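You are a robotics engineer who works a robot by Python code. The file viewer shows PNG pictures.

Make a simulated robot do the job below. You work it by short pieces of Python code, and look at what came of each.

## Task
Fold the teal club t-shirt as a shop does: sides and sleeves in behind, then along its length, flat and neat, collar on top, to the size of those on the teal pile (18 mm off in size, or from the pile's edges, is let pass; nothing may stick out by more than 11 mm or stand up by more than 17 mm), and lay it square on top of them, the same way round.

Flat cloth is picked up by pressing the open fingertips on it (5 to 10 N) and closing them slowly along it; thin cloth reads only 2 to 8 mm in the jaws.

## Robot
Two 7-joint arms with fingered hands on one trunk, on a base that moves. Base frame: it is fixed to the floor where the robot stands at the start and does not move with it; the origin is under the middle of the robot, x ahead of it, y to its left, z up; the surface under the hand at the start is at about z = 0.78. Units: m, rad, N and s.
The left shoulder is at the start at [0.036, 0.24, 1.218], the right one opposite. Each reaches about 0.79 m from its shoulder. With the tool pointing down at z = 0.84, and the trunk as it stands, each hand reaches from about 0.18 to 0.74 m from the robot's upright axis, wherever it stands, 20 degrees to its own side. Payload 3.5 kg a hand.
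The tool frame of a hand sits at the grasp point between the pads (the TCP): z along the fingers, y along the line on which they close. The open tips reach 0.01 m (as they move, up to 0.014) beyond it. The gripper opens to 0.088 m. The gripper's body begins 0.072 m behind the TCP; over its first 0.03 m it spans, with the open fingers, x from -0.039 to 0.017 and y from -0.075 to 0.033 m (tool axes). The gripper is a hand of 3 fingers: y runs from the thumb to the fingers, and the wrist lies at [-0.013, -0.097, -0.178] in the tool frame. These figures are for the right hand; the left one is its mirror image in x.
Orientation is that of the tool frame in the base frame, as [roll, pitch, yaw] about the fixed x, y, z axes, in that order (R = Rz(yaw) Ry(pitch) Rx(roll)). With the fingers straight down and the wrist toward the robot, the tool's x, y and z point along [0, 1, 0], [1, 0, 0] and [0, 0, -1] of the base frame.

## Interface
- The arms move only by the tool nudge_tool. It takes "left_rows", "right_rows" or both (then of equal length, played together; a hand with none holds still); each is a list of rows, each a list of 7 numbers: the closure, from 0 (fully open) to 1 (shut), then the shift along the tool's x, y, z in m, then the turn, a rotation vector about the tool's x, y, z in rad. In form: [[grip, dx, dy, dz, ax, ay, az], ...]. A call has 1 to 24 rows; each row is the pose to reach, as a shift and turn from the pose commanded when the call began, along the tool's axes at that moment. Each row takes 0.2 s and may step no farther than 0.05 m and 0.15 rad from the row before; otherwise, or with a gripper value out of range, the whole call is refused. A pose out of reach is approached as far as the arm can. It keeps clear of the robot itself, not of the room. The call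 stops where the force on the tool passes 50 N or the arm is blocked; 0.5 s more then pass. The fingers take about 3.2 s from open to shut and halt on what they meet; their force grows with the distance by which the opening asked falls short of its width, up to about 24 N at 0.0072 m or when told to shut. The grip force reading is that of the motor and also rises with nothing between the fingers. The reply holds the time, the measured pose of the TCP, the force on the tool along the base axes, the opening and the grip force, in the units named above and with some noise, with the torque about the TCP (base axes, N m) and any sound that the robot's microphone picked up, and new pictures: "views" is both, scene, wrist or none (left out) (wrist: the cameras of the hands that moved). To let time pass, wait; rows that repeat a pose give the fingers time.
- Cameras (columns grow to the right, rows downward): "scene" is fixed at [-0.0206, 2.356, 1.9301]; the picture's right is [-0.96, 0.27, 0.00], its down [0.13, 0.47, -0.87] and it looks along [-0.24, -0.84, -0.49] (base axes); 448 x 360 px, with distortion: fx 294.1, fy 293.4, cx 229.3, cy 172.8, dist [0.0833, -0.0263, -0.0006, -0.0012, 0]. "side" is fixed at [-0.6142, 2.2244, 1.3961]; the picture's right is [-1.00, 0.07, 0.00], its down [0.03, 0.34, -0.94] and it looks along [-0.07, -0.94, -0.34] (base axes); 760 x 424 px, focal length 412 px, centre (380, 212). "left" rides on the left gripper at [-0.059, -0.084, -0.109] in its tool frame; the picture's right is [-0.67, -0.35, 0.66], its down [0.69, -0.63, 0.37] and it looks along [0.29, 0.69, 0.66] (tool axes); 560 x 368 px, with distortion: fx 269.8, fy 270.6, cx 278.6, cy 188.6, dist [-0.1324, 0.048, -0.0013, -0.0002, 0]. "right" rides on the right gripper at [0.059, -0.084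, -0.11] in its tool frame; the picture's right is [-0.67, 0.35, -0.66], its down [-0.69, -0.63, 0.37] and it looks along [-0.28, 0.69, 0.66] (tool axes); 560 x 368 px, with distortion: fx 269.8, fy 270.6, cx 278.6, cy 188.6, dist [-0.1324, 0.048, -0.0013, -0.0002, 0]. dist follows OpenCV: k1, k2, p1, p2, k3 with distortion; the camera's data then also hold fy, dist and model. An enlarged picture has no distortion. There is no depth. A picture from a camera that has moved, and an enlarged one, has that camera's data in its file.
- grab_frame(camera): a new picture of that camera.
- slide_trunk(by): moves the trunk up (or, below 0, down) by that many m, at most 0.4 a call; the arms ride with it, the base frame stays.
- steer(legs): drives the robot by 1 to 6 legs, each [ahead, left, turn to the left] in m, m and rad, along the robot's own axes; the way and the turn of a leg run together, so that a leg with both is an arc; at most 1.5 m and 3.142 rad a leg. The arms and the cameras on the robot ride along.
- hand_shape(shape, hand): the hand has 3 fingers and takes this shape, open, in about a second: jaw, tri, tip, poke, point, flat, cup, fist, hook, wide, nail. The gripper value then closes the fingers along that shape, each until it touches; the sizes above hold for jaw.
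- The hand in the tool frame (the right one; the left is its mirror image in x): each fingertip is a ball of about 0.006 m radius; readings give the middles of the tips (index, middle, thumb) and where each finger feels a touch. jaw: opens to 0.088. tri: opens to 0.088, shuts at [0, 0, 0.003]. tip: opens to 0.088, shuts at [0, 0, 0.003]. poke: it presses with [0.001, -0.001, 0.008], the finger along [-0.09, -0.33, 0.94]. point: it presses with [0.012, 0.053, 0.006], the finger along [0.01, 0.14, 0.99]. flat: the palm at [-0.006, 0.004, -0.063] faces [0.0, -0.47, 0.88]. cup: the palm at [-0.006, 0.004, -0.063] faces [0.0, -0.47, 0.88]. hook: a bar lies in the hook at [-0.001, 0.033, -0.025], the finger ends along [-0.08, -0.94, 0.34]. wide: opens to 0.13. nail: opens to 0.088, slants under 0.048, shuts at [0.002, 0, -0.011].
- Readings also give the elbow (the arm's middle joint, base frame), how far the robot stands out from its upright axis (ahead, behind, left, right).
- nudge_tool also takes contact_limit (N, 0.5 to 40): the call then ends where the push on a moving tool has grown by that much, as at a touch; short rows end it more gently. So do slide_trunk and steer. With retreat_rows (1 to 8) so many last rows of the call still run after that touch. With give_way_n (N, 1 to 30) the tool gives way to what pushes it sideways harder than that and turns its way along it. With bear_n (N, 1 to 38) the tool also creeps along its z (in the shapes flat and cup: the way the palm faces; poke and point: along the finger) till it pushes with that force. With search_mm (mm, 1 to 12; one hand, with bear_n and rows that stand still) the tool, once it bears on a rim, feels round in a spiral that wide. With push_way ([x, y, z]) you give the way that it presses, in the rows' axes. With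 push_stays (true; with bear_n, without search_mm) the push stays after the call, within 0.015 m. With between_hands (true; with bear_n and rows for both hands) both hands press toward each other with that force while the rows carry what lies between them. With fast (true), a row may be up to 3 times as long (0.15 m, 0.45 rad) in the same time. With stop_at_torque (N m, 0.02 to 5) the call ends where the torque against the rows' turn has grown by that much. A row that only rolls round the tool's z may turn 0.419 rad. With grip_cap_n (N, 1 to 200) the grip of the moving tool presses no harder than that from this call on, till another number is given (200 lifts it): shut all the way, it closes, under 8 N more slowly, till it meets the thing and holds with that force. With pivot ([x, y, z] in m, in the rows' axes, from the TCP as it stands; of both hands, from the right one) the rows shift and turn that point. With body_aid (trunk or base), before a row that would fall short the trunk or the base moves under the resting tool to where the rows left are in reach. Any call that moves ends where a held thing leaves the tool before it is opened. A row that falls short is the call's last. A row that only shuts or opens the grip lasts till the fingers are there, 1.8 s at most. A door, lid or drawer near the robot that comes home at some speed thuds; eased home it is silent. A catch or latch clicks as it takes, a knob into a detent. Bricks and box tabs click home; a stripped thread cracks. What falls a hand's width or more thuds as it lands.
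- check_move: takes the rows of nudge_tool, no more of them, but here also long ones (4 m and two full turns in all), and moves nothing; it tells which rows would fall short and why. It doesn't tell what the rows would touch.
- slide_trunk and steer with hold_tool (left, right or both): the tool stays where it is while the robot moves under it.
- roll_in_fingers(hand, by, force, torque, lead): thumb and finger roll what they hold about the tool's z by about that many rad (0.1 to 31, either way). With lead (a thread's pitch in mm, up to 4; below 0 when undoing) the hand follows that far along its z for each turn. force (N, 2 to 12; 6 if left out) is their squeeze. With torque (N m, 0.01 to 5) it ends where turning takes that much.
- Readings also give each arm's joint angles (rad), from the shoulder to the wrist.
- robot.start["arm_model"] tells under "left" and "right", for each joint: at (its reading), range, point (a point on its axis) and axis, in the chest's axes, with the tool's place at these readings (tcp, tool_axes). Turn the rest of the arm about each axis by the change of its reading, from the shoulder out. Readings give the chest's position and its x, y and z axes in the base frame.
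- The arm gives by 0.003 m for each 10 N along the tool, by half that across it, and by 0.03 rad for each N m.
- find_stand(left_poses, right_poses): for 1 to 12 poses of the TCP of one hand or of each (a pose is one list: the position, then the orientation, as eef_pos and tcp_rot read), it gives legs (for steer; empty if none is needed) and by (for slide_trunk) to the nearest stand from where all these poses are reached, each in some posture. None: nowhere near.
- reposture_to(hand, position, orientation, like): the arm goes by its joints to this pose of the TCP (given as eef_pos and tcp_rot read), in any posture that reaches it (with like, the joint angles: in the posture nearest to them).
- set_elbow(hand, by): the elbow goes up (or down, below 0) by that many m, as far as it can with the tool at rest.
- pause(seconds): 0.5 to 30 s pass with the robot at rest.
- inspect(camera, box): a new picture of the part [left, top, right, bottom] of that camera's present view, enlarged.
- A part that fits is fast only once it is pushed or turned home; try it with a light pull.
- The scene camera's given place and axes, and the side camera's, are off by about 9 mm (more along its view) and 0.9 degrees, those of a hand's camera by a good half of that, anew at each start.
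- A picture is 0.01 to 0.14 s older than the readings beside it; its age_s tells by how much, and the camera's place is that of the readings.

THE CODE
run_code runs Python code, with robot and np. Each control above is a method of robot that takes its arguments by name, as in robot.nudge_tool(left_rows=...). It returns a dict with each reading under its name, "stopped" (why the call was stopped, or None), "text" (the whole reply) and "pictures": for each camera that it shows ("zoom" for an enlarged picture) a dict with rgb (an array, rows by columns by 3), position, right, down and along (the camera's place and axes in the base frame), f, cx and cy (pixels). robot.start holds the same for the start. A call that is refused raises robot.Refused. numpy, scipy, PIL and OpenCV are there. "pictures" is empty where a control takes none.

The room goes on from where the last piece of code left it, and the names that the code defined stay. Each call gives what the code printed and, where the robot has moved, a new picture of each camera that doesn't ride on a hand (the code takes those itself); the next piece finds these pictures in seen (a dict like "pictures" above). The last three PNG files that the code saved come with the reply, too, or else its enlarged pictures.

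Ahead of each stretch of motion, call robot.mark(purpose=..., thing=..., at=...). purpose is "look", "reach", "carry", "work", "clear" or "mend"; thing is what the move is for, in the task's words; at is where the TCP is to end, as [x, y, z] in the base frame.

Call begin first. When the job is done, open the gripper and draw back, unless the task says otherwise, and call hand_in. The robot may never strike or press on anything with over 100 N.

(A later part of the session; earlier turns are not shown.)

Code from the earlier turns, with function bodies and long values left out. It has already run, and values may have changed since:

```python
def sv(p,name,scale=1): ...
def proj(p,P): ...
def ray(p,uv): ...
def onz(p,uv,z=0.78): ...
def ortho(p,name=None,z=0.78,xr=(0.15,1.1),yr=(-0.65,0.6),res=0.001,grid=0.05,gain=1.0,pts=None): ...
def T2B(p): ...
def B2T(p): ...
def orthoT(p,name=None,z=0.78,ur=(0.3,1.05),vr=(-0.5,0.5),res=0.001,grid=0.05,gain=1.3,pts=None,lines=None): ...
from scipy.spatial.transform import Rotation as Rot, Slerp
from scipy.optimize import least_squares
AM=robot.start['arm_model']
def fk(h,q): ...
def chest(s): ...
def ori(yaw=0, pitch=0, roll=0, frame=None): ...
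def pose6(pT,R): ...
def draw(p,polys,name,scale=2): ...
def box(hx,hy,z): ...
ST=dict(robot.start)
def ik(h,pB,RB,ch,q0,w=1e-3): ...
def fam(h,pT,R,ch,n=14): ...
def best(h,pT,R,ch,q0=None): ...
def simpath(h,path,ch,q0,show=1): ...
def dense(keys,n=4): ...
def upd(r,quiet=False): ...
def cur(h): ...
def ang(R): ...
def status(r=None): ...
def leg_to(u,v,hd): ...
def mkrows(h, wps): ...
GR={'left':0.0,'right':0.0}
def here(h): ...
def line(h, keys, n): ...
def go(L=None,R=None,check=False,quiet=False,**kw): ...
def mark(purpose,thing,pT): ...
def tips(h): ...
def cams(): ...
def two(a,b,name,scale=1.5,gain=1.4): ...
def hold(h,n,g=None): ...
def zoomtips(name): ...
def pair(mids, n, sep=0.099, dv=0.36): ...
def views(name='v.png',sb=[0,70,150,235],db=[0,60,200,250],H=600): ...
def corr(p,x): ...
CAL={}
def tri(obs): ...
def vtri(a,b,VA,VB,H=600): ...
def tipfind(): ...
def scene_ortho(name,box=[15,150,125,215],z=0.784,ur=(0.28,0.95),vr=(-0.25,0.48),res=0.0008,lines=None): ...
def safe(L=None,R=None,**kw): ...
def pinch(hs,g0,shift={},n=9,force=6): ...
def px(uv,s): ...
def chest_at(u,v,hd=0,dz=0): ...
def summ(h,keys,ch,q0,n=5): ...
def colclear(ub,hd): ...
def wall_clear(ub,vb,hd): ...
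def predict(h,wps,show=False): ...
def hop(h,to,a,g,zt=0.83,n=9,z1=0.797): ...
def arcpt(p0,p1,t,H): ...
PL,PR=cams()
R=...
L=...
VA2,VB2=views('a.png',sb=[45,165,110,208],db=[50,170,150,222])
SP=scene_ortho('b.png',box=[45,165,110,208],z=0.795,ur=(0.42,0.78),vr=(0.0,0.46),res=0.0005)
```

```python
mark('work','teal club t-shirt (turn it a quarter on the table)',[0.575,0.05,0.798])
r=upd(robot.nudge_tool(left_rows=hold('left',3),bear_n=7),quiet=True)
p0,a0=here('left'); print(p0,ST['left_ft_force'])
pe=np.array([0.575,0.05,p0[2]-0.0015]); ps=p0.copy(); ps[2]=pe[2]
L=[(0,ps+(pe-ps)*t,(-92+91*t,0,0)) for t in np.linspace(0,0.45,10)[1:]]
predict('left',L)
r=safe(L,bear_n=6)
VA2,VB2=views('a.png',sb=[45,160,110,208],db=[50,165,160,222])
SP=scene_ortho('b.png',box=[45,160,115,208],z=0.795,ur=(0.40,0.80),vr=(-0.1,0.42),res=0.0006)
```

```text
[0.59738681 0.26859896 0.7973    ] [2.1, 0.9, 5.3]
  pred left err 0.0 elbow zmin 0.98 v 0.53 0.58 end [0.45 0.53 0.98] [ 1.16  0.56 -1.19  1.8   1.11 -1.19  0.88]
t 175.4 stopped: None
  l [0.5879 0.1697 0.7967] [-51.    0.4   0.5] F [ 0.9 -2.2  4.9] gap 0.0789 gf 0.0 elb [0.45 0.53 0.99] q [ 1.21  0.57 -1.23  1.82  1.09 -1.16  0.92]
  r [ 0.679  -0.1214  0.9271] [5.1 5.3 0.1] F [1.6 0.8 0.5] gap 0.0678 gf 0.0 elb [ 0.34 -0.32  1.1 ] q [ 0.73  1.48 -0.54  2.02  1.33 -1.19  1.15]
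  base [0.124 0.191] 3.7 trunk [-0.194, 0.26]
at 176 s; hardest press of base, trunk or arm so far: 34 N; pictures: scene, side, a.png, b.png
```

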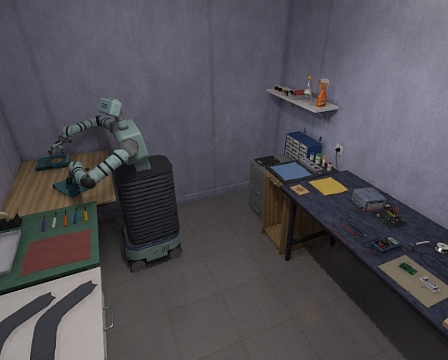

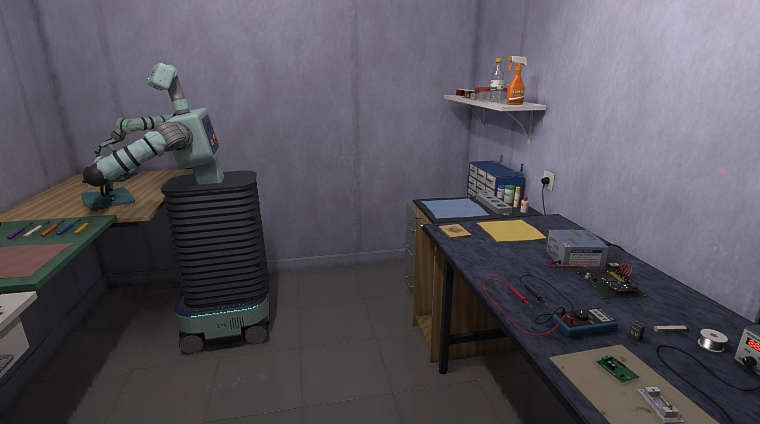

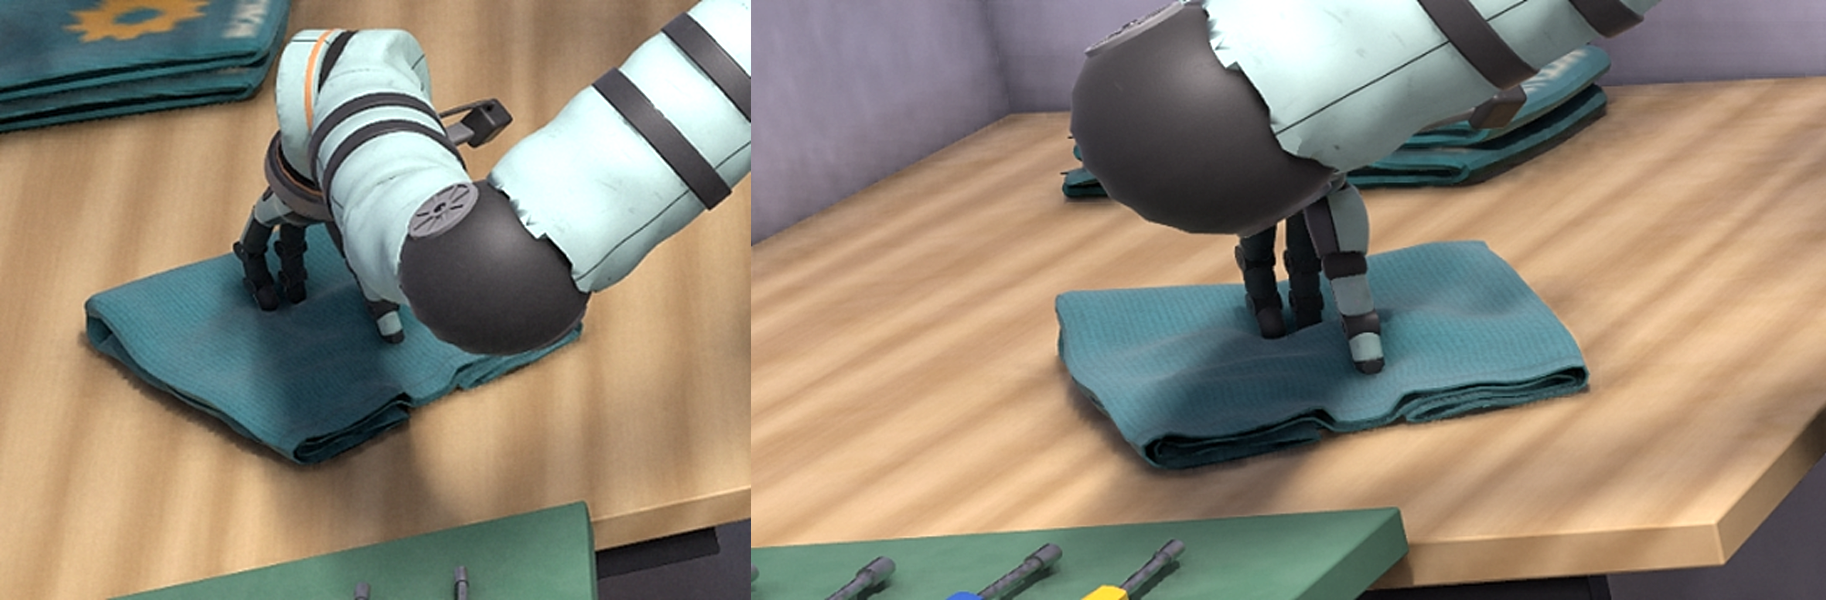

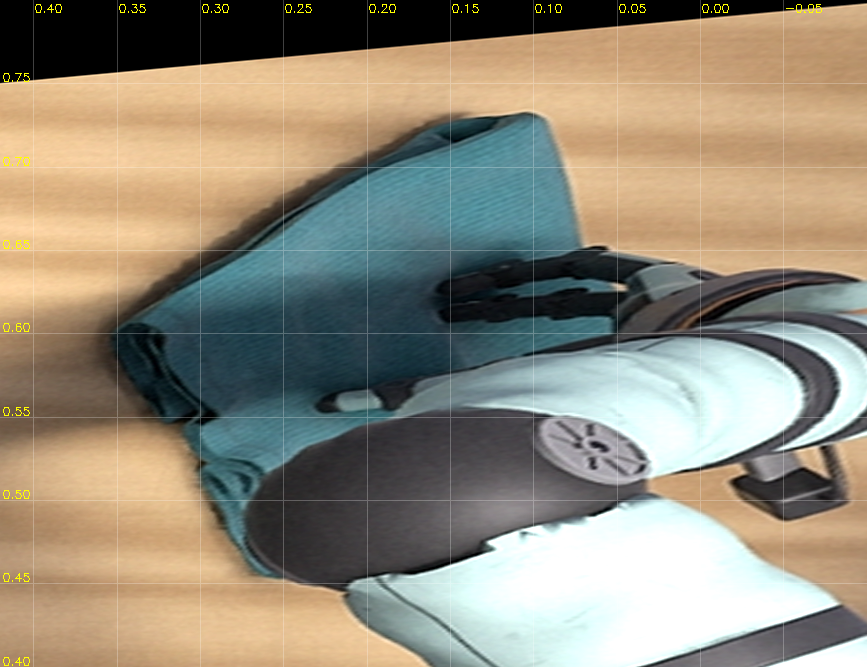

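```python
p0,a0=here('left'); ps=p0.copy(); ps[2]-=0.001; pe=np.array([0.575,0.05,ps[2]])
L=[(0,ps+(pe-ps)*t,(a0[0]+(8-a0[0])*t,0,0)) for t in np.linspace(0,1,13)[1:]]
predict('left',L)
r=safe(L,bear_n=6)
PL,PR=cams(); two(PL,PR,'c.png')
VA2,VB2=views('a.png',sb=[45,155,115,200],db=[60,160,170,218])
SP=scene_ortho('b.png',box=[45,155,115,200],z=0.795,ur=(0.38,0.80),vr=(-0.2,0.3),res=0.0006)
```

```text
pred left err 0.0 elbow zmin 0.95 v 0.33 0.52 end [0.43 0.33 0.95] [ 1.18 -0.12 -1.13  1.34  0.94 -2.12  2.24]
t 181.3 stopped: None
  l [0.5746 0.051  0.797 ] [ 7.6 -0.2  0.5] F [0.7 1.  5.6] gap 0.0747 gf 0.0 elb [0.43 0.33 0.95] q [ 1.19 -0.12 -1.13  1.35  0.96 -2.14  2.24]
  r [ 0.6788 -0.1215  0.9272] [5.1 5.3 0.1] F [1.7 0.7 0.6] gap 0.0678 gf 0.1 elb [ 0.34 -0.32  1.1 ] q [ 0.74  1.48 -0.54  2.02  1.33 -1.19  1.15]
  base [0.124 0.191] 3.7 trunk [-0.194, 0.26]
at 183 s; hardest press of base, trunk or arm so far: 34 N; pictures: scene, side, c.png, a.png, b.png
```

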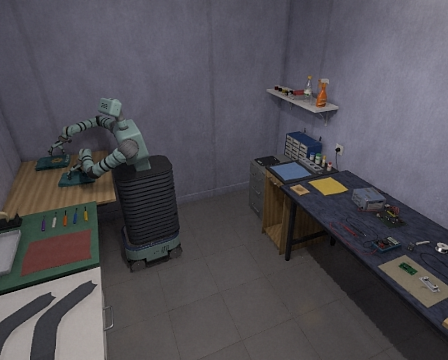

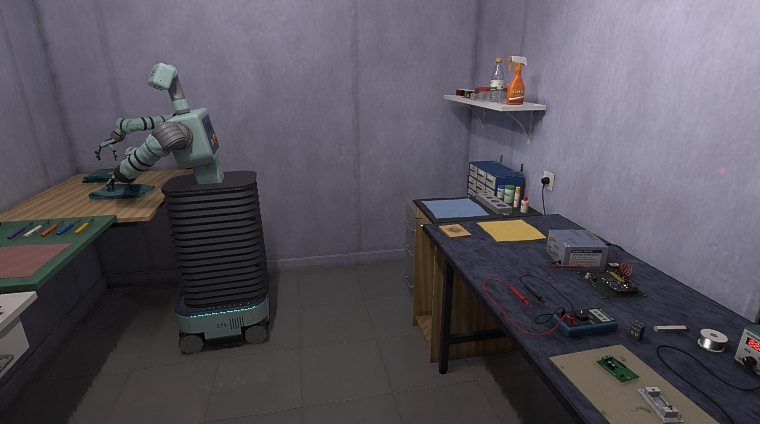

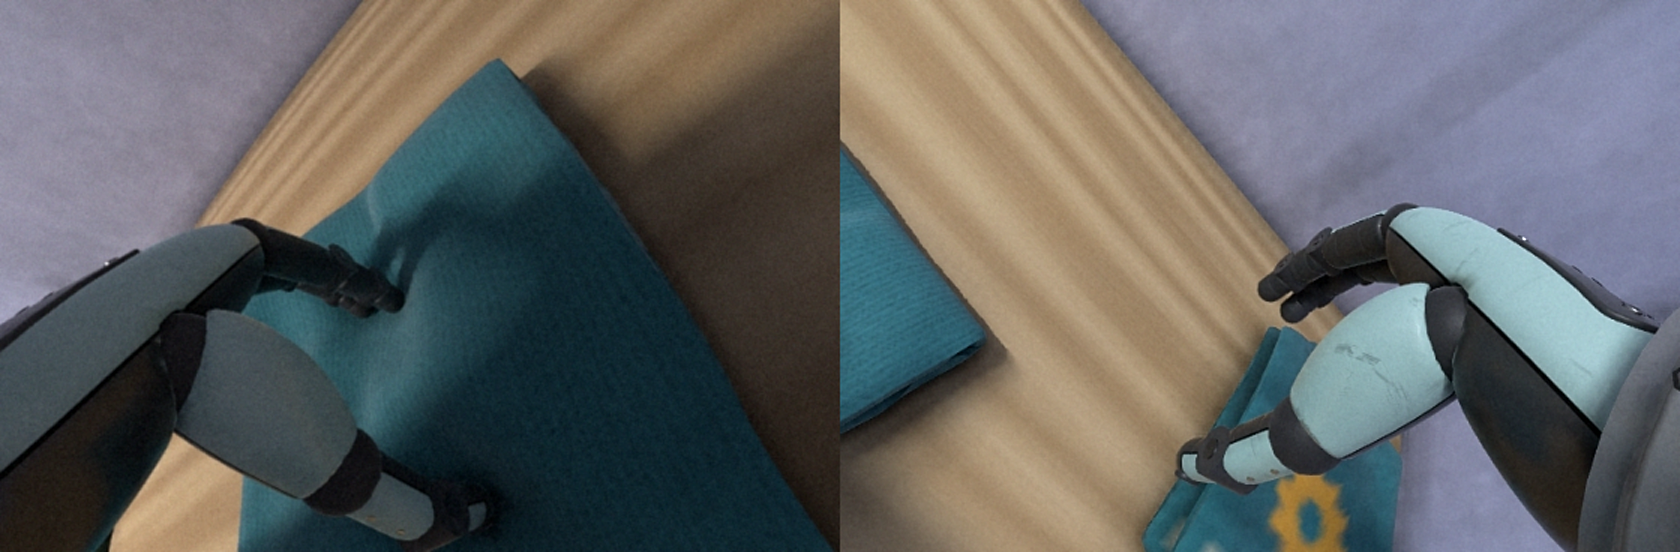

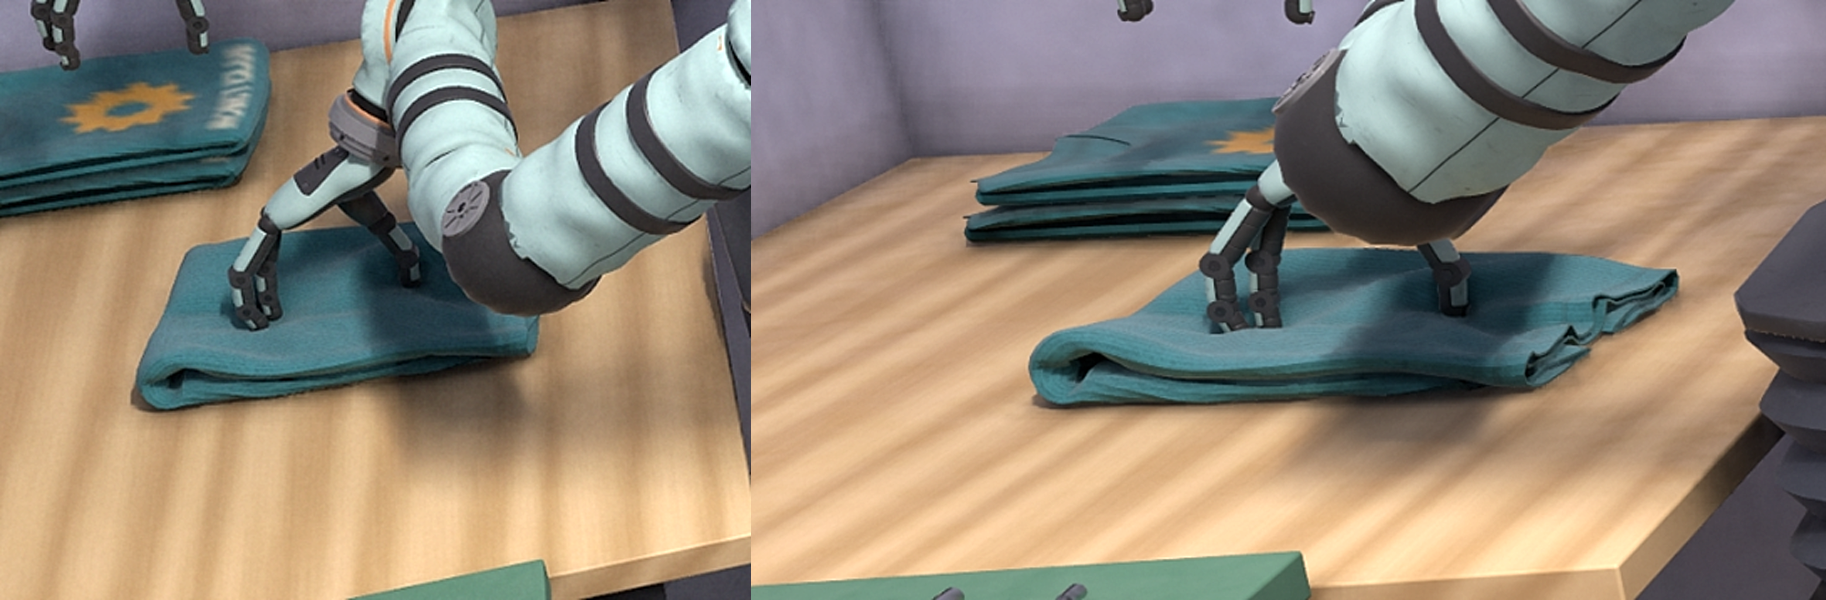

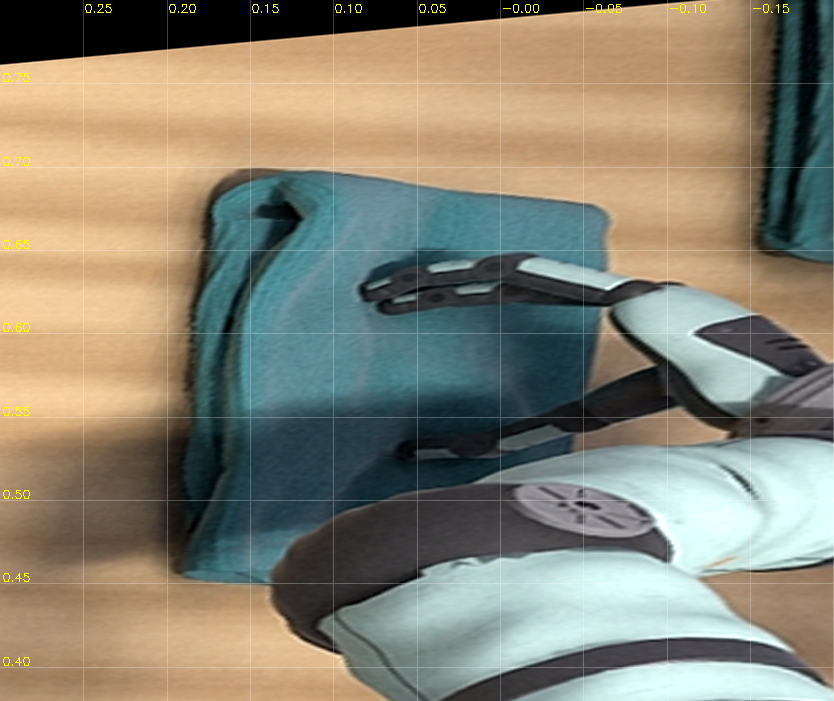

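```python
zz=robot.inspect(camera='scene',box=[95,130,300,260])['pictures']['zoom']
cz=corr(zz,CAL['scene'])
draw(cz,[[T2B([u,vv,0.0]) for u in np.linspace(-0.9,0.4,8)] for vv in(-0.436,-0.50)]+[[T2B([u,-0.436,0.78]) for u in(0.33,0.6)]],'a.png',3)
def swivel_q(h,pT,R,ch,zt,q0):
    cp_,cR_=ch; p=cR_.T@(T2B(pT)-cp_); Rr=cR_.T@R; lo,hi=np.array(AM[h]['range']).T
    def f_(q):
        a1,b1,pts=fk(h,q); e=B2T(cR_@pts[3]+cp_)
        return np.r_[a1-p,0.3*Rot.from_matrix(b1@Rr.T).as_rotvec(),0.05*(e[zt[0]]-zt[1]),1e-4*(q-q0)]
    return least_squares(f_,np.clip(q0,lo+.04,hi-.04),bounds=(lo+0.03,hi-0.03),max_nfev=60).x
RO=(0,-8); LO=(-8,-25)
def carry_keys(vR=-0.355,vL=-0.225,far=0.86):
    kr=[([0.665,-0.005,0.795],(RO[0],0,RO[1])),([0.64,-0.01,0.95],(RO[0],15,RO[1])),([0.66,-0.08,1.08],(RO[0],30,RO[1])),([0.78,-0.3,1.09],(RO[0],45,RO[1])),([far,vR,1.05],(RO[0],50,RO[1])),([0.76,vR,0.94],(RO[0],40,RO[1])),([0.655,vR,0.845],(RO[0],28,RO[1]))]
    kl=[([k[0][0]+(0.01 if i==0 else 0),k[0][1]+(vL-vR),k[0][2]],(LO[0],k[1][1],LO[1])) for i,k in enumerate(kr)]
    return kl,kr
kl,kr=carry_keys()
for (ub,vb,hd,dz) in [(0.125,0.03,-13,-0.075),(0.125,0.06,-16,-0.10),(0.13,0.03,-10,-0.10),(0.125,0.0,-12,-0.052)]:
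    ch=chest_at(ub,vb,hd,dz); print(ub,vb,hd,dz,'col',round(colclear(ub,hd),3),wall_clear(ub,vb,hd))
    summ('left',kl,ch,best('left',kl[0][0],ori(*kl[0][1]),ch,np.array([1.1,0.7,-1.2,1.6,0.8,-1.3,1.7]))[0],n=3)
    for vt in(-0.10,-0.15):
        q0=swivel_q('right',kr[0][0],ori(*kr[0][1]),ch,(1,vt),np.array([0.6,0.0,0.0,1.3,0.5,-1.4,0.5]))
        rows=simpath('right',dense(kr,3),ch,q0,0)
        print('    R',vt,'err',round(max(r_[1] for r_ in rows),3),[tuple(rows[i][2].round(2).tolist()) for i in(0,2,5,8,11,14,17)])
```

```text
0.125 0.03 -13 -0.075 col 0.028 (np.float64(0.228), np.float64(0.143))
   left err 0.0 elbow z min 0.97 v 0.12 0.49 q4 min 0.71 limit margin [1.41 0.58 1.39 0.14 2.02 1.48 0.85]
    R -0.1 err 0.0 [(0.3, -0.11, 0.91), (0.31, -0.11, 0.92), (0.35, -0.14, 0.94), (0.37, -0.31, 0.96), (0.39, -0.33, 1.01), (0.3, -0.34, 0.92), (0.21, -0.34, 0.88)]
    R -0.15 err 0.0 [(0.32, -0.15, 0.91), (0.32, -0.13, 0.92), (0.36, -0.16, 0.95), (0.36, -0.33, 0.97), (0.39, -0.34, 1.01), (0.3, -0.36, 0.93), (0.21, -0.37, 0.89)]
0.125 0.06 -16 -0.1 col 0.023 (np.float64(0.252), np.float64(0.175))
   left err 0.0 elbow z min 0.96 v 0.13 0.5 q4 min 0.78 limit margin [1.33 0.6  1.36 0.07 1.9  1.34 0.78]
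    R -0.1 err 0.0 [(0.31, -0.09, 0.89), (0.32, -0.09, 0.9), (0.36, -0.12, 0.93), (0.37, -0.29, 0.95), (0.39, -0.31, 1.0), (0.31, -0.32, 0.9), (0.22, -0.32, 0.85)]
    R -0.15 err 0.0 [(0.33, -0.15, 0.89), (0.34, -0.13, 0.9), (0.38, -0.17, 0.94), (0.36, -0.32, 0.97), (0.39, -0.33, 1.01), (0.3, -0.35, 0.92), (0.21, -0.36, 0.88)]
0.13 0.03 -10 -0.1 col 0.027 (np.float64(0.234), np.float64(0.142))
   left err 0.0 elbow z min 0.95 v 0.12 0.49 q4 min 0.76 limit margin [1.32 0.56 1.37 0.12 1.92 1.43 0.85]
    R -0.1 err 0.0 [(0.32, -0.1, 0.88), (0.33, -0.1, 0.89), (0.38, -0.12, 0.92), (0.39, -0.3, 0.93), (0.4, -0.33, 0.96), (0.32, -0.33, 0.88), (0.22, -0.34, 0.84)]
    R -0.15 err 0.0 [(0.34, -0.14, 0.88), (0.34, -0.12, 0.89), (0.39, -0.15, 0.93), (0.39, -0.33, 0.94), (0.4, -0.34, 0.97), (0.31, -0.36, 0.89), (0.22, -0.36, 0.85)]
0.125 0.0 -12 -0.052 col 0.029 (np.float64(0.2), np.float64(0.113))
   left err 0.0 elbow z min 0.97 v 0.11 0.47 q4 min 0.73 limit margin [1.51 0.6  1.42 0.18 2.13 1.6  0.86]
    R -0.1 err 0.0 [(0.31, -0.14, 0.94), (0.3, -0.14, 0.94), (0.34, -0.17, 0.96), (0.36, -0.34, 0.98), (0.38, -0.35, 1.02), (0.29, -0.37, 0.94), (0.21, -0.37, 0.9)]
    R -0.15 err 0.0 [(0.31, -0.15, 0.94), (0.3, -0.14, 0.94), (0.34, -0.17, 0.96), (0.36, -0.34, 0.98), (0.38, -0.35, 1.02), (0.29, -0.37, 0.94), (0.21, -0.38, 0.9)]
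at 185 s; hardest press of base, trunk or arm so far: 34 N; pictures: a.png
```

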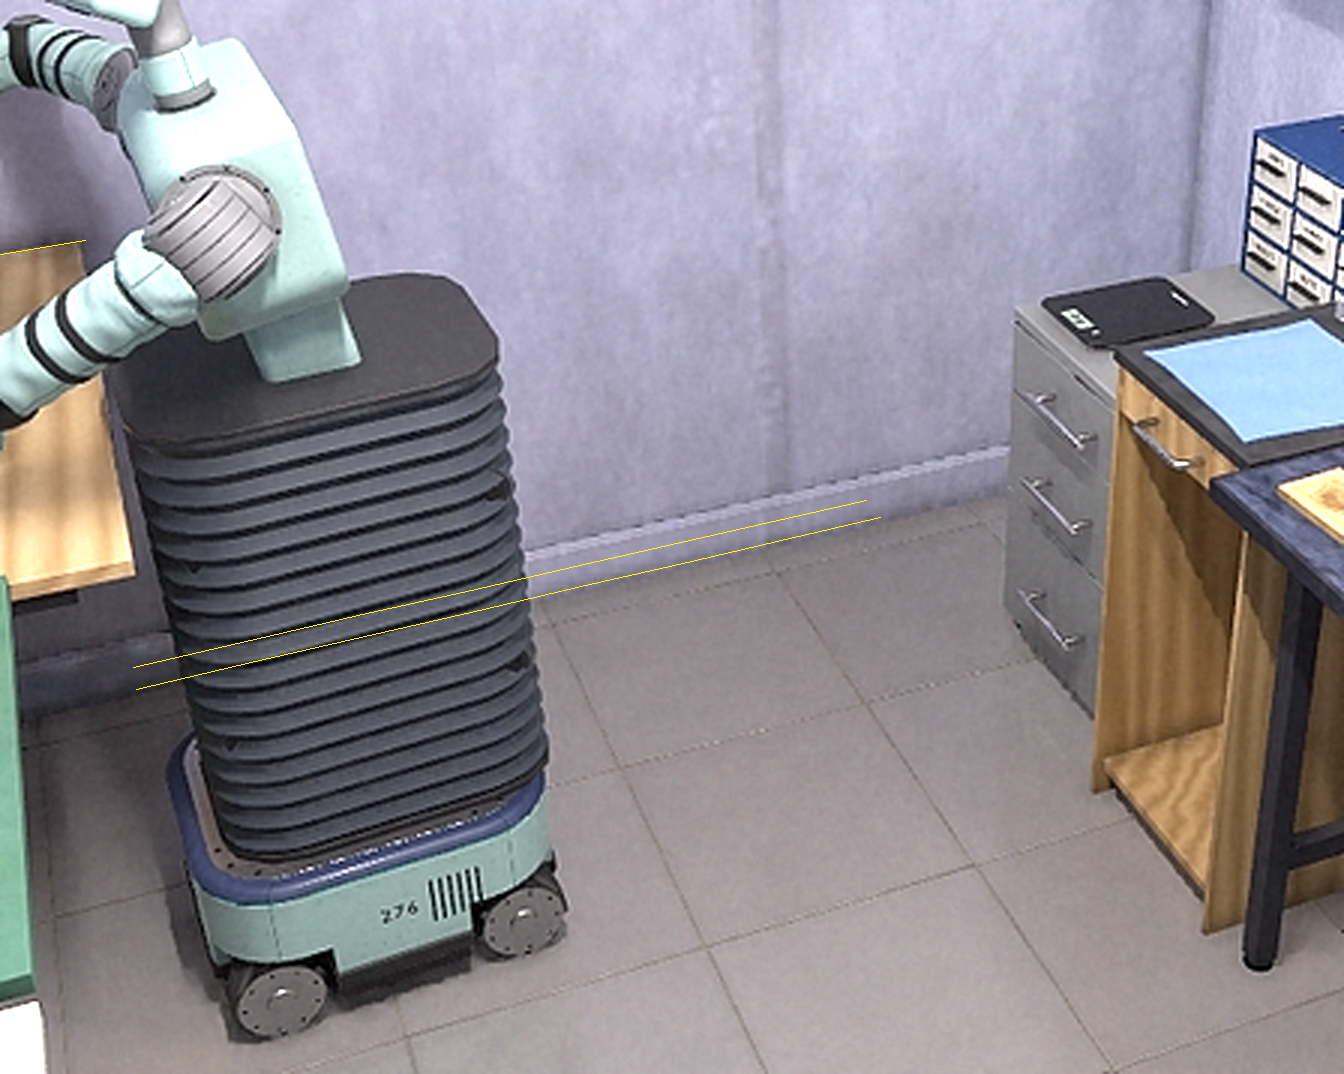

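```python
def rr(x0,x1,hy,r_,z,base=None):
    x,y,hd=ST['robot x, y, heading'] if base is None else base; P=[]
    for cx,cy,a0 in[(x1-r_,hy-r_,0),(x0+r_,hy-r_,90),(x0+r_,-hy+r_,180),(x1-r_,-hy+r_,270)]:
        for t in np.radians(np.linspace(a0,a0+90,6)): P.append([cx+r_*np.cos(t),cy+r_*np.sin(t)])
    P=np.array(P+[P[0]])@np.array([[np.cos(hd),np.sin(hd)],[-np.sin(hd),np.cos(hd)]])+[x,y]
    return np.c_[P,np.full(len(P),z)]
s1=corr(robot.inspect(camera='side',box=[130,150,290,230])['pictures']['zoom'],CAL['side'])
s2=corr(robot.inspect(camera='scene',box=[95,140,195,205])['pictures']['zoom'],CAL['scene'])
edge=[T2B([0.327,vv,0.78]) for vv in(-0.43,0.45)]
draw(s1,[rr(-0.22,0.15,0.17,0.06,0.85),edge],'a.png',1.6); draw(s2,[rr(-0.22,0.15,0.17,0.06,0.85),edge],'b.png',2.4)
```

```text
at 187 s; hardest press of base, trunk or arm so far: 34 N; pictures: a.png, b.png
```

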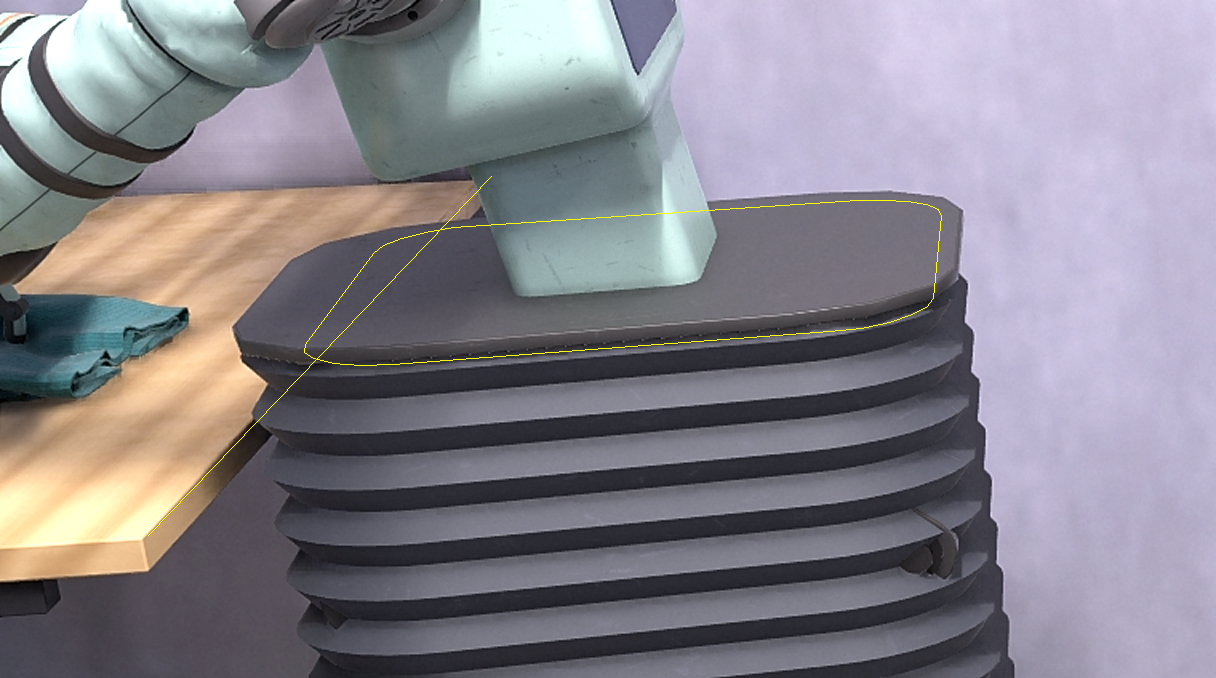

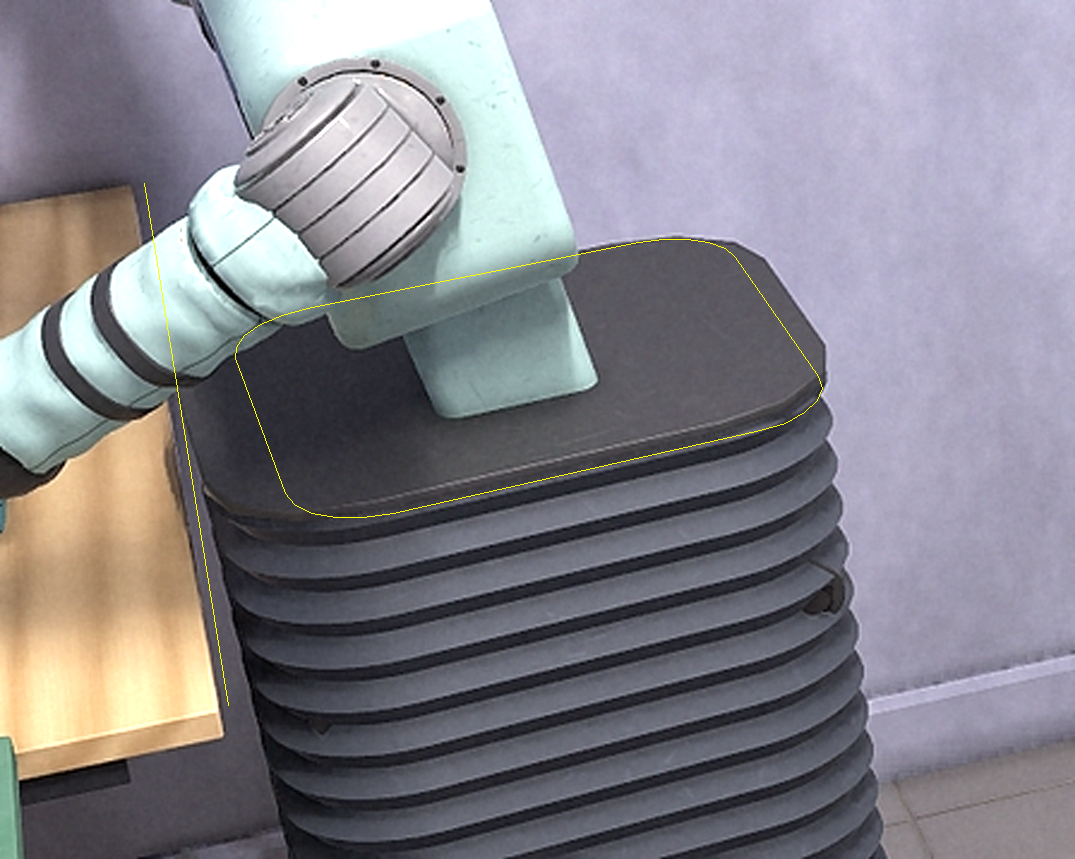

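```python
def colclear(ub,hd,dz=-0.1):
    t=np.radians(abs(hd)); fr=np.interp(dz,[-0.137,-0.1,0],[0.208,0.195,0.17]); return 0.327-(ub+(fr-0.09)*np.cos(t)+0.065*np.sin(t)+0.09)
kl,kr=carry_keys(far=0.865)
for (ub,vb,hd,dz) in [(0.10,0.04,-14,-0.10),(0.10,0.06,-15,-0.10),(0.105,0.04,-13,-0.08)]:
    ch=chest_at(ub,vb,hd,dz); print(ub,vb,hd,dz,'col',round(colclear(ub,hd,dz),3),wall_clear(ub,vb,hd))
    summ('left',kl,ch,best('left',kl[0][0],ori(*kl[0][1]),ch,np.array([1.1,0.7,-1.2,1.6,0.8,-1.3,1.7]))[0],n=3)
    for vt in(-0.11,):
        q0=swivel_q('right',kr[0][0],ori(*kr[0][1]),ch,(1,vt),np.array([0.6,0.0,0.0,1.3,0.5,-1.4,0.5]))
        rows=simpath('right',dense(kr,3),ch,q0,0)
        print('    R',vt,q0.round(2),'err',round(max(r_[1] for r_ in rows),3),'q4min',round(min(r_[0][3] for r_ in rows),2),[tuple(rows[i][2].round(2).tolist()) for i in(0,2,5,8,11,14,17)])
```

```text
0.1 0.04 -14 -0.1 col 0.019 (np.float64(0.236), np.float64(0.153))
   left err 0.0 elbow z min 0.96 v 0.1 0.49 q4 min 0.5 limit margin [1.29 0.55 1.39 0.18 1.93 1.49 0.87]
    R -0.11 [ 0.89 -0.36 -0.27  1.18  0.06 -1.61  0.84] err 0.0 q4min 0.85 [(0.31, -0.11, 0.9), (0.31, -0.11, 0.91), (0.35, -0.14, 0.94), (0.37, -0.3, 0.96), (0.39, -0.31, 1.02), (0.3, -0.33, 0.91), (0.22, -0.34, 0.86)]
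0.1 0.06 -15 -0.1 col 0.019 (np.float64(0.254), np.float64(0.174))
   left err 0.001 elbow z min 0.97 v 0.07 0.5 q4 min 0.22 limit margin [1.22 0.42 1.28 0.18 1.93 1.45 0.78]
    R -0.11 [ 0.9  -0.3  -0.32  1.21  0.15 -1.63  0.85] err 0.0 q4min 0.75 [(0.31, -0.1, 0.9), (0.31, -0.09, 0.91), (0.35, -0.12, 0.94), (0.36, -0.28, 0.97), (0.39, -0.3, 1.03), (0.3, -0.31, 0.91), (0.22, -0.32, 0.86)]
0.105 0.04 -13 -0.08 col 0.02 (np.float64(0.238), np.float64(0.153))
   left err 0.003 elbow z min 0.99 v 0.06 0.49 q4 min 0.21 limit margin [1.28 0.39 1.27 0.17 2.01 1.52 0.65]
    R -0.11 [ 0.84 -0.35 -0.27  1.15  0.03 -1.54  0.83] err 0.0 q4min 0.84 [(0.3, -0.1, 0.92), (0.3, -0.1, 0.92), (0.34, -0.13, 0.95), (0.36, -0.3, 0.97), (0.39, -0.31, 1.03), (0.3, -0.33, 0.92), (0.21, -0.34, 0.88)]
at 187 s; hardest press of base, trunk or arm so far: 34 N; pictures: none, as the robot has not moved
```

```python
status()
```

```text
t 181.3 stopped: None
  l [0.5746 0.051  0.797 ] [ 7.6 -0.2  0.5] F [0.7 1.  5.6] gap 0.0747 gf 0.0 elb [0.43 0.33 0.95] q [ 1.19 -0.12 -1.13  1.35  0.96 -2.14  2.24]
  r [ 0.6788 -0.1215  0.9272] [5.1 5.3 0.1] F [1.7 0.7 0.6] gap 0.0678 gf 0.1 elb [ 0.34 -0.32  1.1 ] q [ 0.74  1.48 -0.54  2.02  1.33 -1.19  1.15]
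  base [0.124 0.191] 3.7 trunk [-0.194, 0.26]
at 187 s; hardest press of base, trunk or arm so far: 34 N; pictures: none, as the robot has not moved
```

```python
VA,VB=views('v.png',sb=[0,70,200,235],db=[0,40,260,260])
PL,PR=cams(); two(PL,PR,'h.png')
print(RO,LO,GR)
```

```text
(0, -8) (-8, -25) {'left': 0, 'right': 0.25}
at 190 s; hardest press of base, trunk or arm so far: 34 N; pictures: v.png, h.png
```

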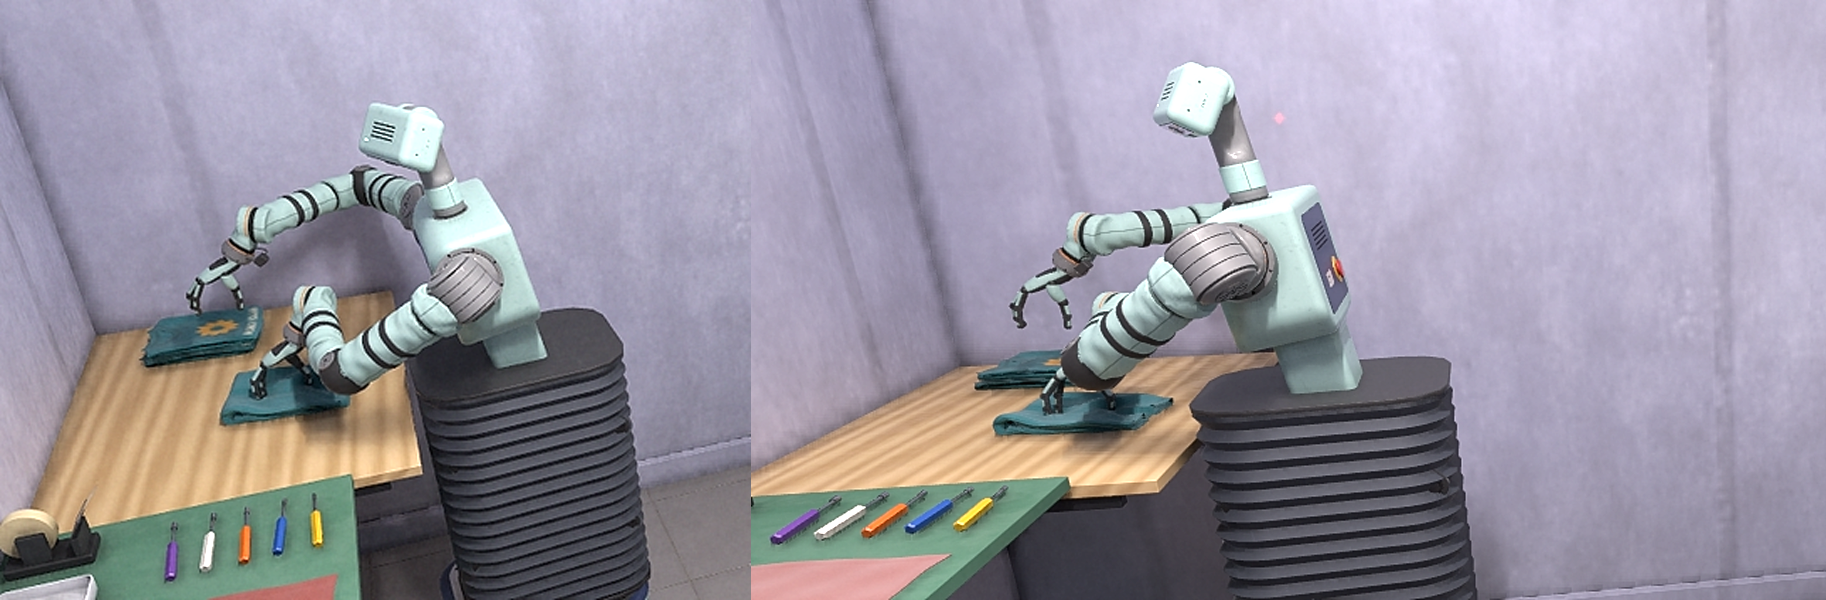

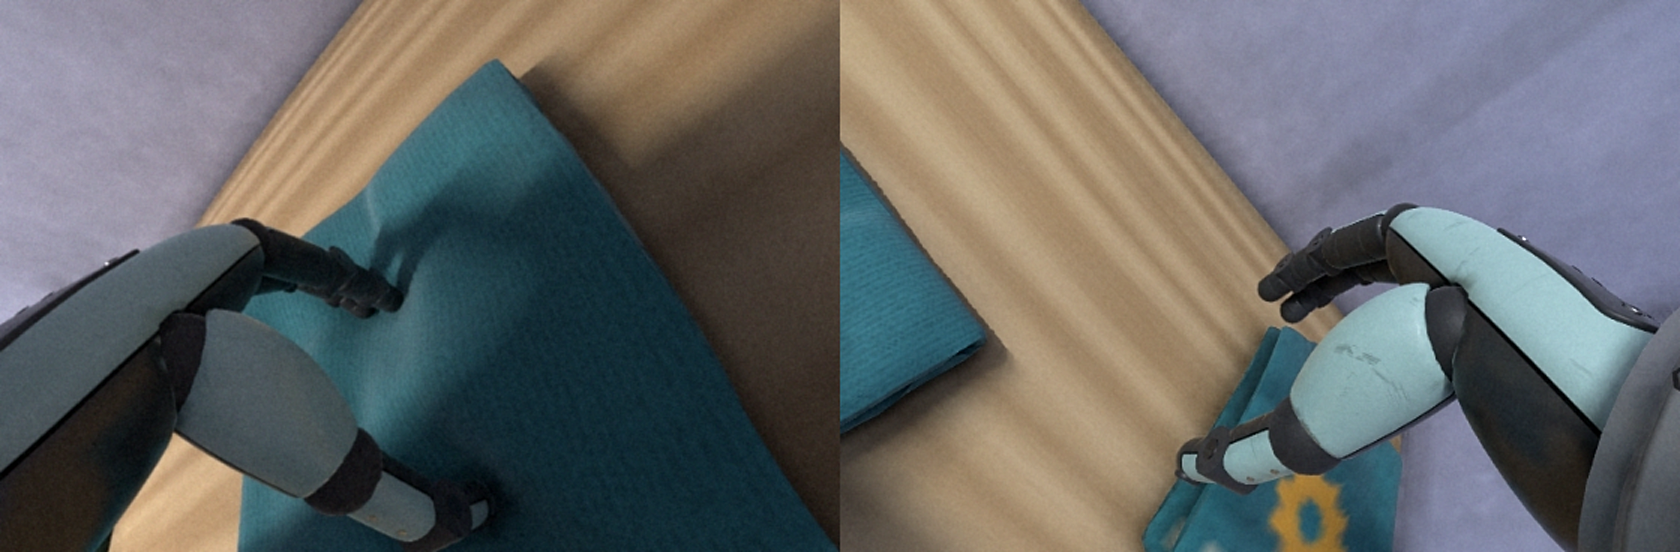

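```python
ch0=chest(ST); print(B2T(ch0[0]),B2T(chest_at(0.124,0.191,3.7,-0.1)[0]))
hovR=([0.665,-0.012,0.89],(0,0,-8)); hovL=([0.675,0.125,0.89],(-8,0,-25))
def simsteer(h,pose,q,legs):
    out=[]
    for (a0,a1) in zip(legs[:-1],legs[1:]):
        for t in np.linspace(0,1,9)[1:]:
            s=np.array(a0)*(1-t)+np.array(a1)*t
            ch=chest_at(*s,-0.1)
            q,e=ik(h,T2B(pose[0]),ori(*pose[1]),ch,q,w=2e-3)
            pts=B2T(fk(h,q)[2]@ch[1].T+ch[0]); out.append((q,e,pts[3]))
    return out,q
legs=[(0.124,0.191,3.7),(0.098,0.12,-2),(0.10,0.04,-14)]
for h,hov in(('right',hovR),('left',hovL)):
    w=line(h,[(0.2,hov[0],hov[1])],8)
    rows=simpath(h,[(np.array(p),ori(*a_)) for g,p,a_ in w],ch0,ST[h+'_joint angles'],0)
    q=rows[-1][0]; print(h,'hover',q.round(2),rows[-1][2].round(2))
    for ez in ([None,1.0,0.95,0.92,0.90] if h=='right' else [None]):
        q1=q if ez is None else swivel_q(h,hov[0],ori(*hov[1]),ch0,(2,ez),q)
        e1=B2T(fk(h,q1)[2]@ch0[1].T+ch0[0])[3]
        out,q2=simsteer(h,hov,q1,legs)
        E=np.array([o[2] for o in out])
        print(' ',ez,q1.round(2),e1.round(2),'->',q2.round(2),E[-1].round(2),'zmin',E[:,2].min().round(2),'err',round(max(o[1] for o in out),3))
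```

```text
[0.15306338 0.19137273 1.1161    ] [0.15057978 0.19271884 1.1194    ]
right hover [ 1.03  1.08 -0.83  2.06  1.3  -1.85  1.68] [ 0.43 -0.25  1.04]
  None [ 1.03  1.08 -0.83  2.06  1.3  -1.85  1.68] [ 0.43 -0.25  1.04] -> [ 1.45  0.22 -1.05  1.36  1.15 -1.83  1.59] [ 0.41 -0.24  1.04] zmin 1.03 err 0.0
  1.0 [ 0.9   0.97 -0.64  2.05  1.28 -1.99  1.63] [ 0.42 -0.24  1.  ] -> [ 1.37  0.17 -0.94  1.35  1.07 -1.89  1.54] [ 0.41 -0.23  1.01] zmin 0.99 err 0.0
  0.95 [ 0.79  0.79 -0.44  2.05  1.24 -2.16  1.54] [ 0.41 -0.21  0.95] -> [ 1.3   0.1  -0.82  1.35  0.97 -1.95  1.47] [ 0.4  -0.22  0.99] zmin 0.95 err 0.0
  0.92 [ 0.73  0.66 -0.32  2.04  1.19 -2.27  1.46] [ 0.41 -0.19  0.92] -> [ 1.25  0.05 -0.74  1.35  0.9  -1.98  1.42] [ 0.39 -0.21  0.98] zmin 0.92 err 0.0
  0.9 [ 0.7   0.55 -0.24  2.04  1.14 -2.33  1.39] [ 0.4  -0.16  0.9 ] -> [ 1.22  0.01 -0.69  1.35  0.85 -2.    1.37] [ 0.39 -0.2   0.97] zmin 0.9 err 0.0
left hover [ 1.19  0.36 -0.87  1.6   1.06 -1.42  1.6 ] [0.46 0.47 0.98]
  None [ 1.19  0.36 -0.87  1.6   1.06 -1.42  1.6 ] [0.46 0.47 0.98] -> [ 0.7   1.13 -0.5   2.    1.26 -1.21  1.46] [0.43 0.46 1.01] zmin 0.98 err 0.0
at 190 s; hardest press of base, trunk or arm so far: 34 N; pictures: none, as the robot has not moved
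```

```python
chN=chest_at(0.10,0.04,-14,-0.1)
kl,kr=carry_keys()
qR0=np.array([1.45,0.22,-1.05,1.36,1.15,-1.83,1.59]); qL0=np.array([0.7,1.13,-0.5,2.,1.26,-1.21,1.46])
for ez in (None,1.0,0.97,0.95,0.93,0.92,0.915):
    q1=qR0 if ez is None else swivel_q('right',hovR[0],ori(*hovR[1]),chN,(2,ez),qR0)
    print(ez,q1.round(2),B2T(fk('right',q1)[2]@chN[1].T+chN[0])[3].round(3))
    summ('right',[hovR]+kr,chN,q1)
summ('left',[hovL]+kl,chN,qL0)
rows=simpath('right',dense([hovR]+kr,2),chN,[0.95,-0.3,-0.3,1.3,0.2,-1.8,0.9],1)
rows=simpath('left',dense([hovL]+kl,2),chN,qL0,1)
```

```text
None [ 1.45  0.22 -1.05  1.36  1.15 -1.83  1.59] [ 0.414 -0.241  1.037]
   right err 0.0 elbow z min 1.0 v -0.47 -0.22 q4 min 0.91 limit margin [1.46 0.54 1.38 0.63 1.76 0.82 1.18]
1.0 [ 1.33  0.13 -0.87  1.35  1.01 -1.93  1.5 ] [ 0.401 -0.223  1.   ]
   right err 0.0 elbow z min 0.97 v -0.46 -0.21 q4 min 0.91 limit margin [1.6  0.49 1.55 0.64 1.89 0.74 1.35]
0.97 [ 1.22  0.01 -0.69  1.35  0.84 -2.    1.37] [ 0.385 -0.199  0.97 ]
   right err 0.0 elbow z min 0.94 v -0.44 -0.2 q4 min 0.9 limit margin [1.64 0.41 1.71 0.64 2.05 0.72 1.54]
0.95 [ 1.14 -0.11 -0.52  1.34  0.66 -2.02  1.23] [ 0.369 -0.17   0.95 ]
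   right err 0.0 elbow z min 0.91 v -0.41 -0.17 q4 min 0.9 limit margin [1.67 0.31 1.87 0.65 2.23 0.75 1.72]
0.93 [ 1.04 -0.33 -0.25  1.33  0.31 -1.95  0.95] [ 0.341 -0.115  0.935]
   right err 0.0 elbow z min 0.87 v -0.35 -0.12 q4 min 0.9 limit margin [1.68 0.07 2.15 0.66 2.33 0.89 2.03]
0.92 [ 1.03 -0.35 -0.23  1.33  0.27 -1.94  0.92] [ 0.338 -0.11   0.935]
   right err 0.0 elbow z min 0.86 v -0.35 -0.11 q4 min 0.9 limit margin [1.68 0.05 2.18 0.66 2.33 0.9  2.06]
0.915 [ 1.03 -0.35 -0.23  1.33  0.27 -1.94  0.92] [ 0.338 -0.11   0.935]
   right err 0.0 elbow z min 0.86 v -0.35 -0.11 q4 min 0.9 limit margin [1.68 0.05 2.18 0.66 2.33 0.9  2.06]
   left err 0.0 elbow z min 0.92 v 0.1 0.48 q4 min 0.57 limit margin [1.37 0.52 1.64 0.19 1.65 1.32 1.1 ]
   r [ 0.66 -0.01  0.84] [ 0.96 -0.33 -0.3   1.27  0.21 -1.79  0.91] 0.0 [ 0.33 -0.12  0.92]
   r [ 0.66 -0.    0.8 ] [ 0.92 -0.29 -0.37  1.18  0.17 -1.64  0.93] 0.0 [ 0.32 -0.13  0.91]
   r [ 0.65 -0.01  0.87] [ 0.87 -0.33 -0.37  1.47  0.15 -1.8   0.91] 0.0 [ 0.31 -0.12  0.9 ]
   r [ 0.64 -0.01  0.95] [ 0.89 -0.37 -0.36  1.67  0.12 -1.93  0.89] 0.0 [ 0.31 -0.11  0.91]
   r [ 0.65 -0.04  1.02] [ 0.97 -0.32 -0.29  1.79  0.16 -1.95  0.82] 0.0 [ 0.33 -0.12  0.92]
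   r [ 0.66 -0.08  1.08] [ 1.08 -0.26 -0.19  1.86  0.22 -1.94  0.76] 0.0 [ 0.35 -0.14  0.94]
   r [ 0.72 -0.19  1.08] [ 1.07  0.03 -0.07  1.77  0.34 -1.58  0.59] 0.0 [ 0.37 -0.23  0.94]
   r [ 0.78 -0.3   1.09] [ 1.1   0.28  0.01  1.49  0.42 -1.11  0.39] 0.0 [ 0.37 -0.3   0.96]
   r [ 0.82 -0.33  1.07] [ 1.15  0.33 -0.01  1.24  0.39 -0.81  0.29] 0.0 [ 0.37 -0.31  0.98]
   r [ 0.86 -0.36  1.05] [ 1.26  0.37 -0.08  0.9   0.41 -0.48  0.17] 0.0 [ 0.39 -0.32  1.01]
   r [ 0.81 -0.36  1.  ] [ 1.03  0.37 -0.05  1.21  0.42 -0.68  0.24] 0.0 [ 0.35 -0.33  0.95]
   r [ 0.76 -0.36  0.94] [ 0.84  0.37 -0.05  1.42  0.45 -0.81  0.27] 0.0 [ 0.3  -0.33  0.91]
   r [ 0.71 -0.36  0.89] [ 0.68  0.38 -0.05  1.6   0.5  -0.94  0.3 ] 0.0 [ 0.26 -0.34  0.88]
   r [ 0.66 -0.36  0.84] [ 0.52  0.4  -0.05  1.73  0.54 -1.03  0.32] 0.0 [ 0.22 -0.34  0.86]
   l [0.68 0.12 0.84] [ 0.62  1.06 -0.53  1.94  1.14 -1.12  1.4 ] 0.0 [0.42 0.45 0.98]
   l [0.68 0.12 0.8 ] [ 0.57  0.99 -0.57  1.86  1.02 -1.02  1.34] 0.0 [0.41 0.44 0.96]
   l [0.66 0.12 0.87] [ 0.54  1.08 -0.46  2.1   0.99 -1.13  1.49] 0.0 [0.4  0.46 0.98]
   l [0.64 0.12 0.95] [ 0.56  1.17 -0.35  2.3   1.   -1.24  1.63] 0.0 [0.4  0.48 1.01]
   l [0.65 0.08 1.02] [ 0.76  1.11 -0.37  2.32  1.01 -1.41  1.72] 0.0 [0.44 0.45 1.02]
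   l [0.66 0.05 1.08] [ 0.97  1.02 -0.42  2.29  1.   -1.54  1.77] 0.0 [0.48 0.41 1.03]
   l [ 0.72 -0.06  1.08] [ 1.19  0.7  -0.64  1.94  0.64 -1.42  1.7 ] 0.0 [0.52 0.3  1.02]
   l [ 0.78 -0.17  1.09] [ 1.4   0.43 -0.81  1.41  0.29 -1.11  1.69] 0.0 [0.53 0.2  1.05]
   l [ 0.82 -0.2   1.07] [ 1.47  0.33 -0.87  1.1   0.1  -0.86  1.73] 0.0 [0.52 0.17 1.06]
   l [ 0.86 -0.22  1.05] [ 1.6   0.14 -0.93  0.57 -0.22 -0.53  1.92] 0.0 [0.5  0.1  1.08]
   l [ 0.81 -0.22  1.  ] [ 1.42  0.2  -0.92  0.94 -0.08 -0.79  1.86] 0.0 [0.51 0.14 1.03]
   l [ 0.76 -0.22  0.94] [ 1.27  0.19 -0.92  1.13 -0.04 -0.96  1.88] 0.0 [0.49 0.15 0.99]
   l [ 0.71 -0.22  0.89] [ 1.15  0.17 -0.93  1.28  0.01 -1.1   1.89] 0.0 [0.47 0.16 0.95]
   l [ 0.66 -0.22  0.84] [ 1.03  0.12 -0.95  1.36  0.03 -1.2   1.91] 0.0 [0.45 0.16 0.92]
at 190 s; hardest press of base, trunk or arm so far: 34 N; pictures: none, as the robot has not moved
```

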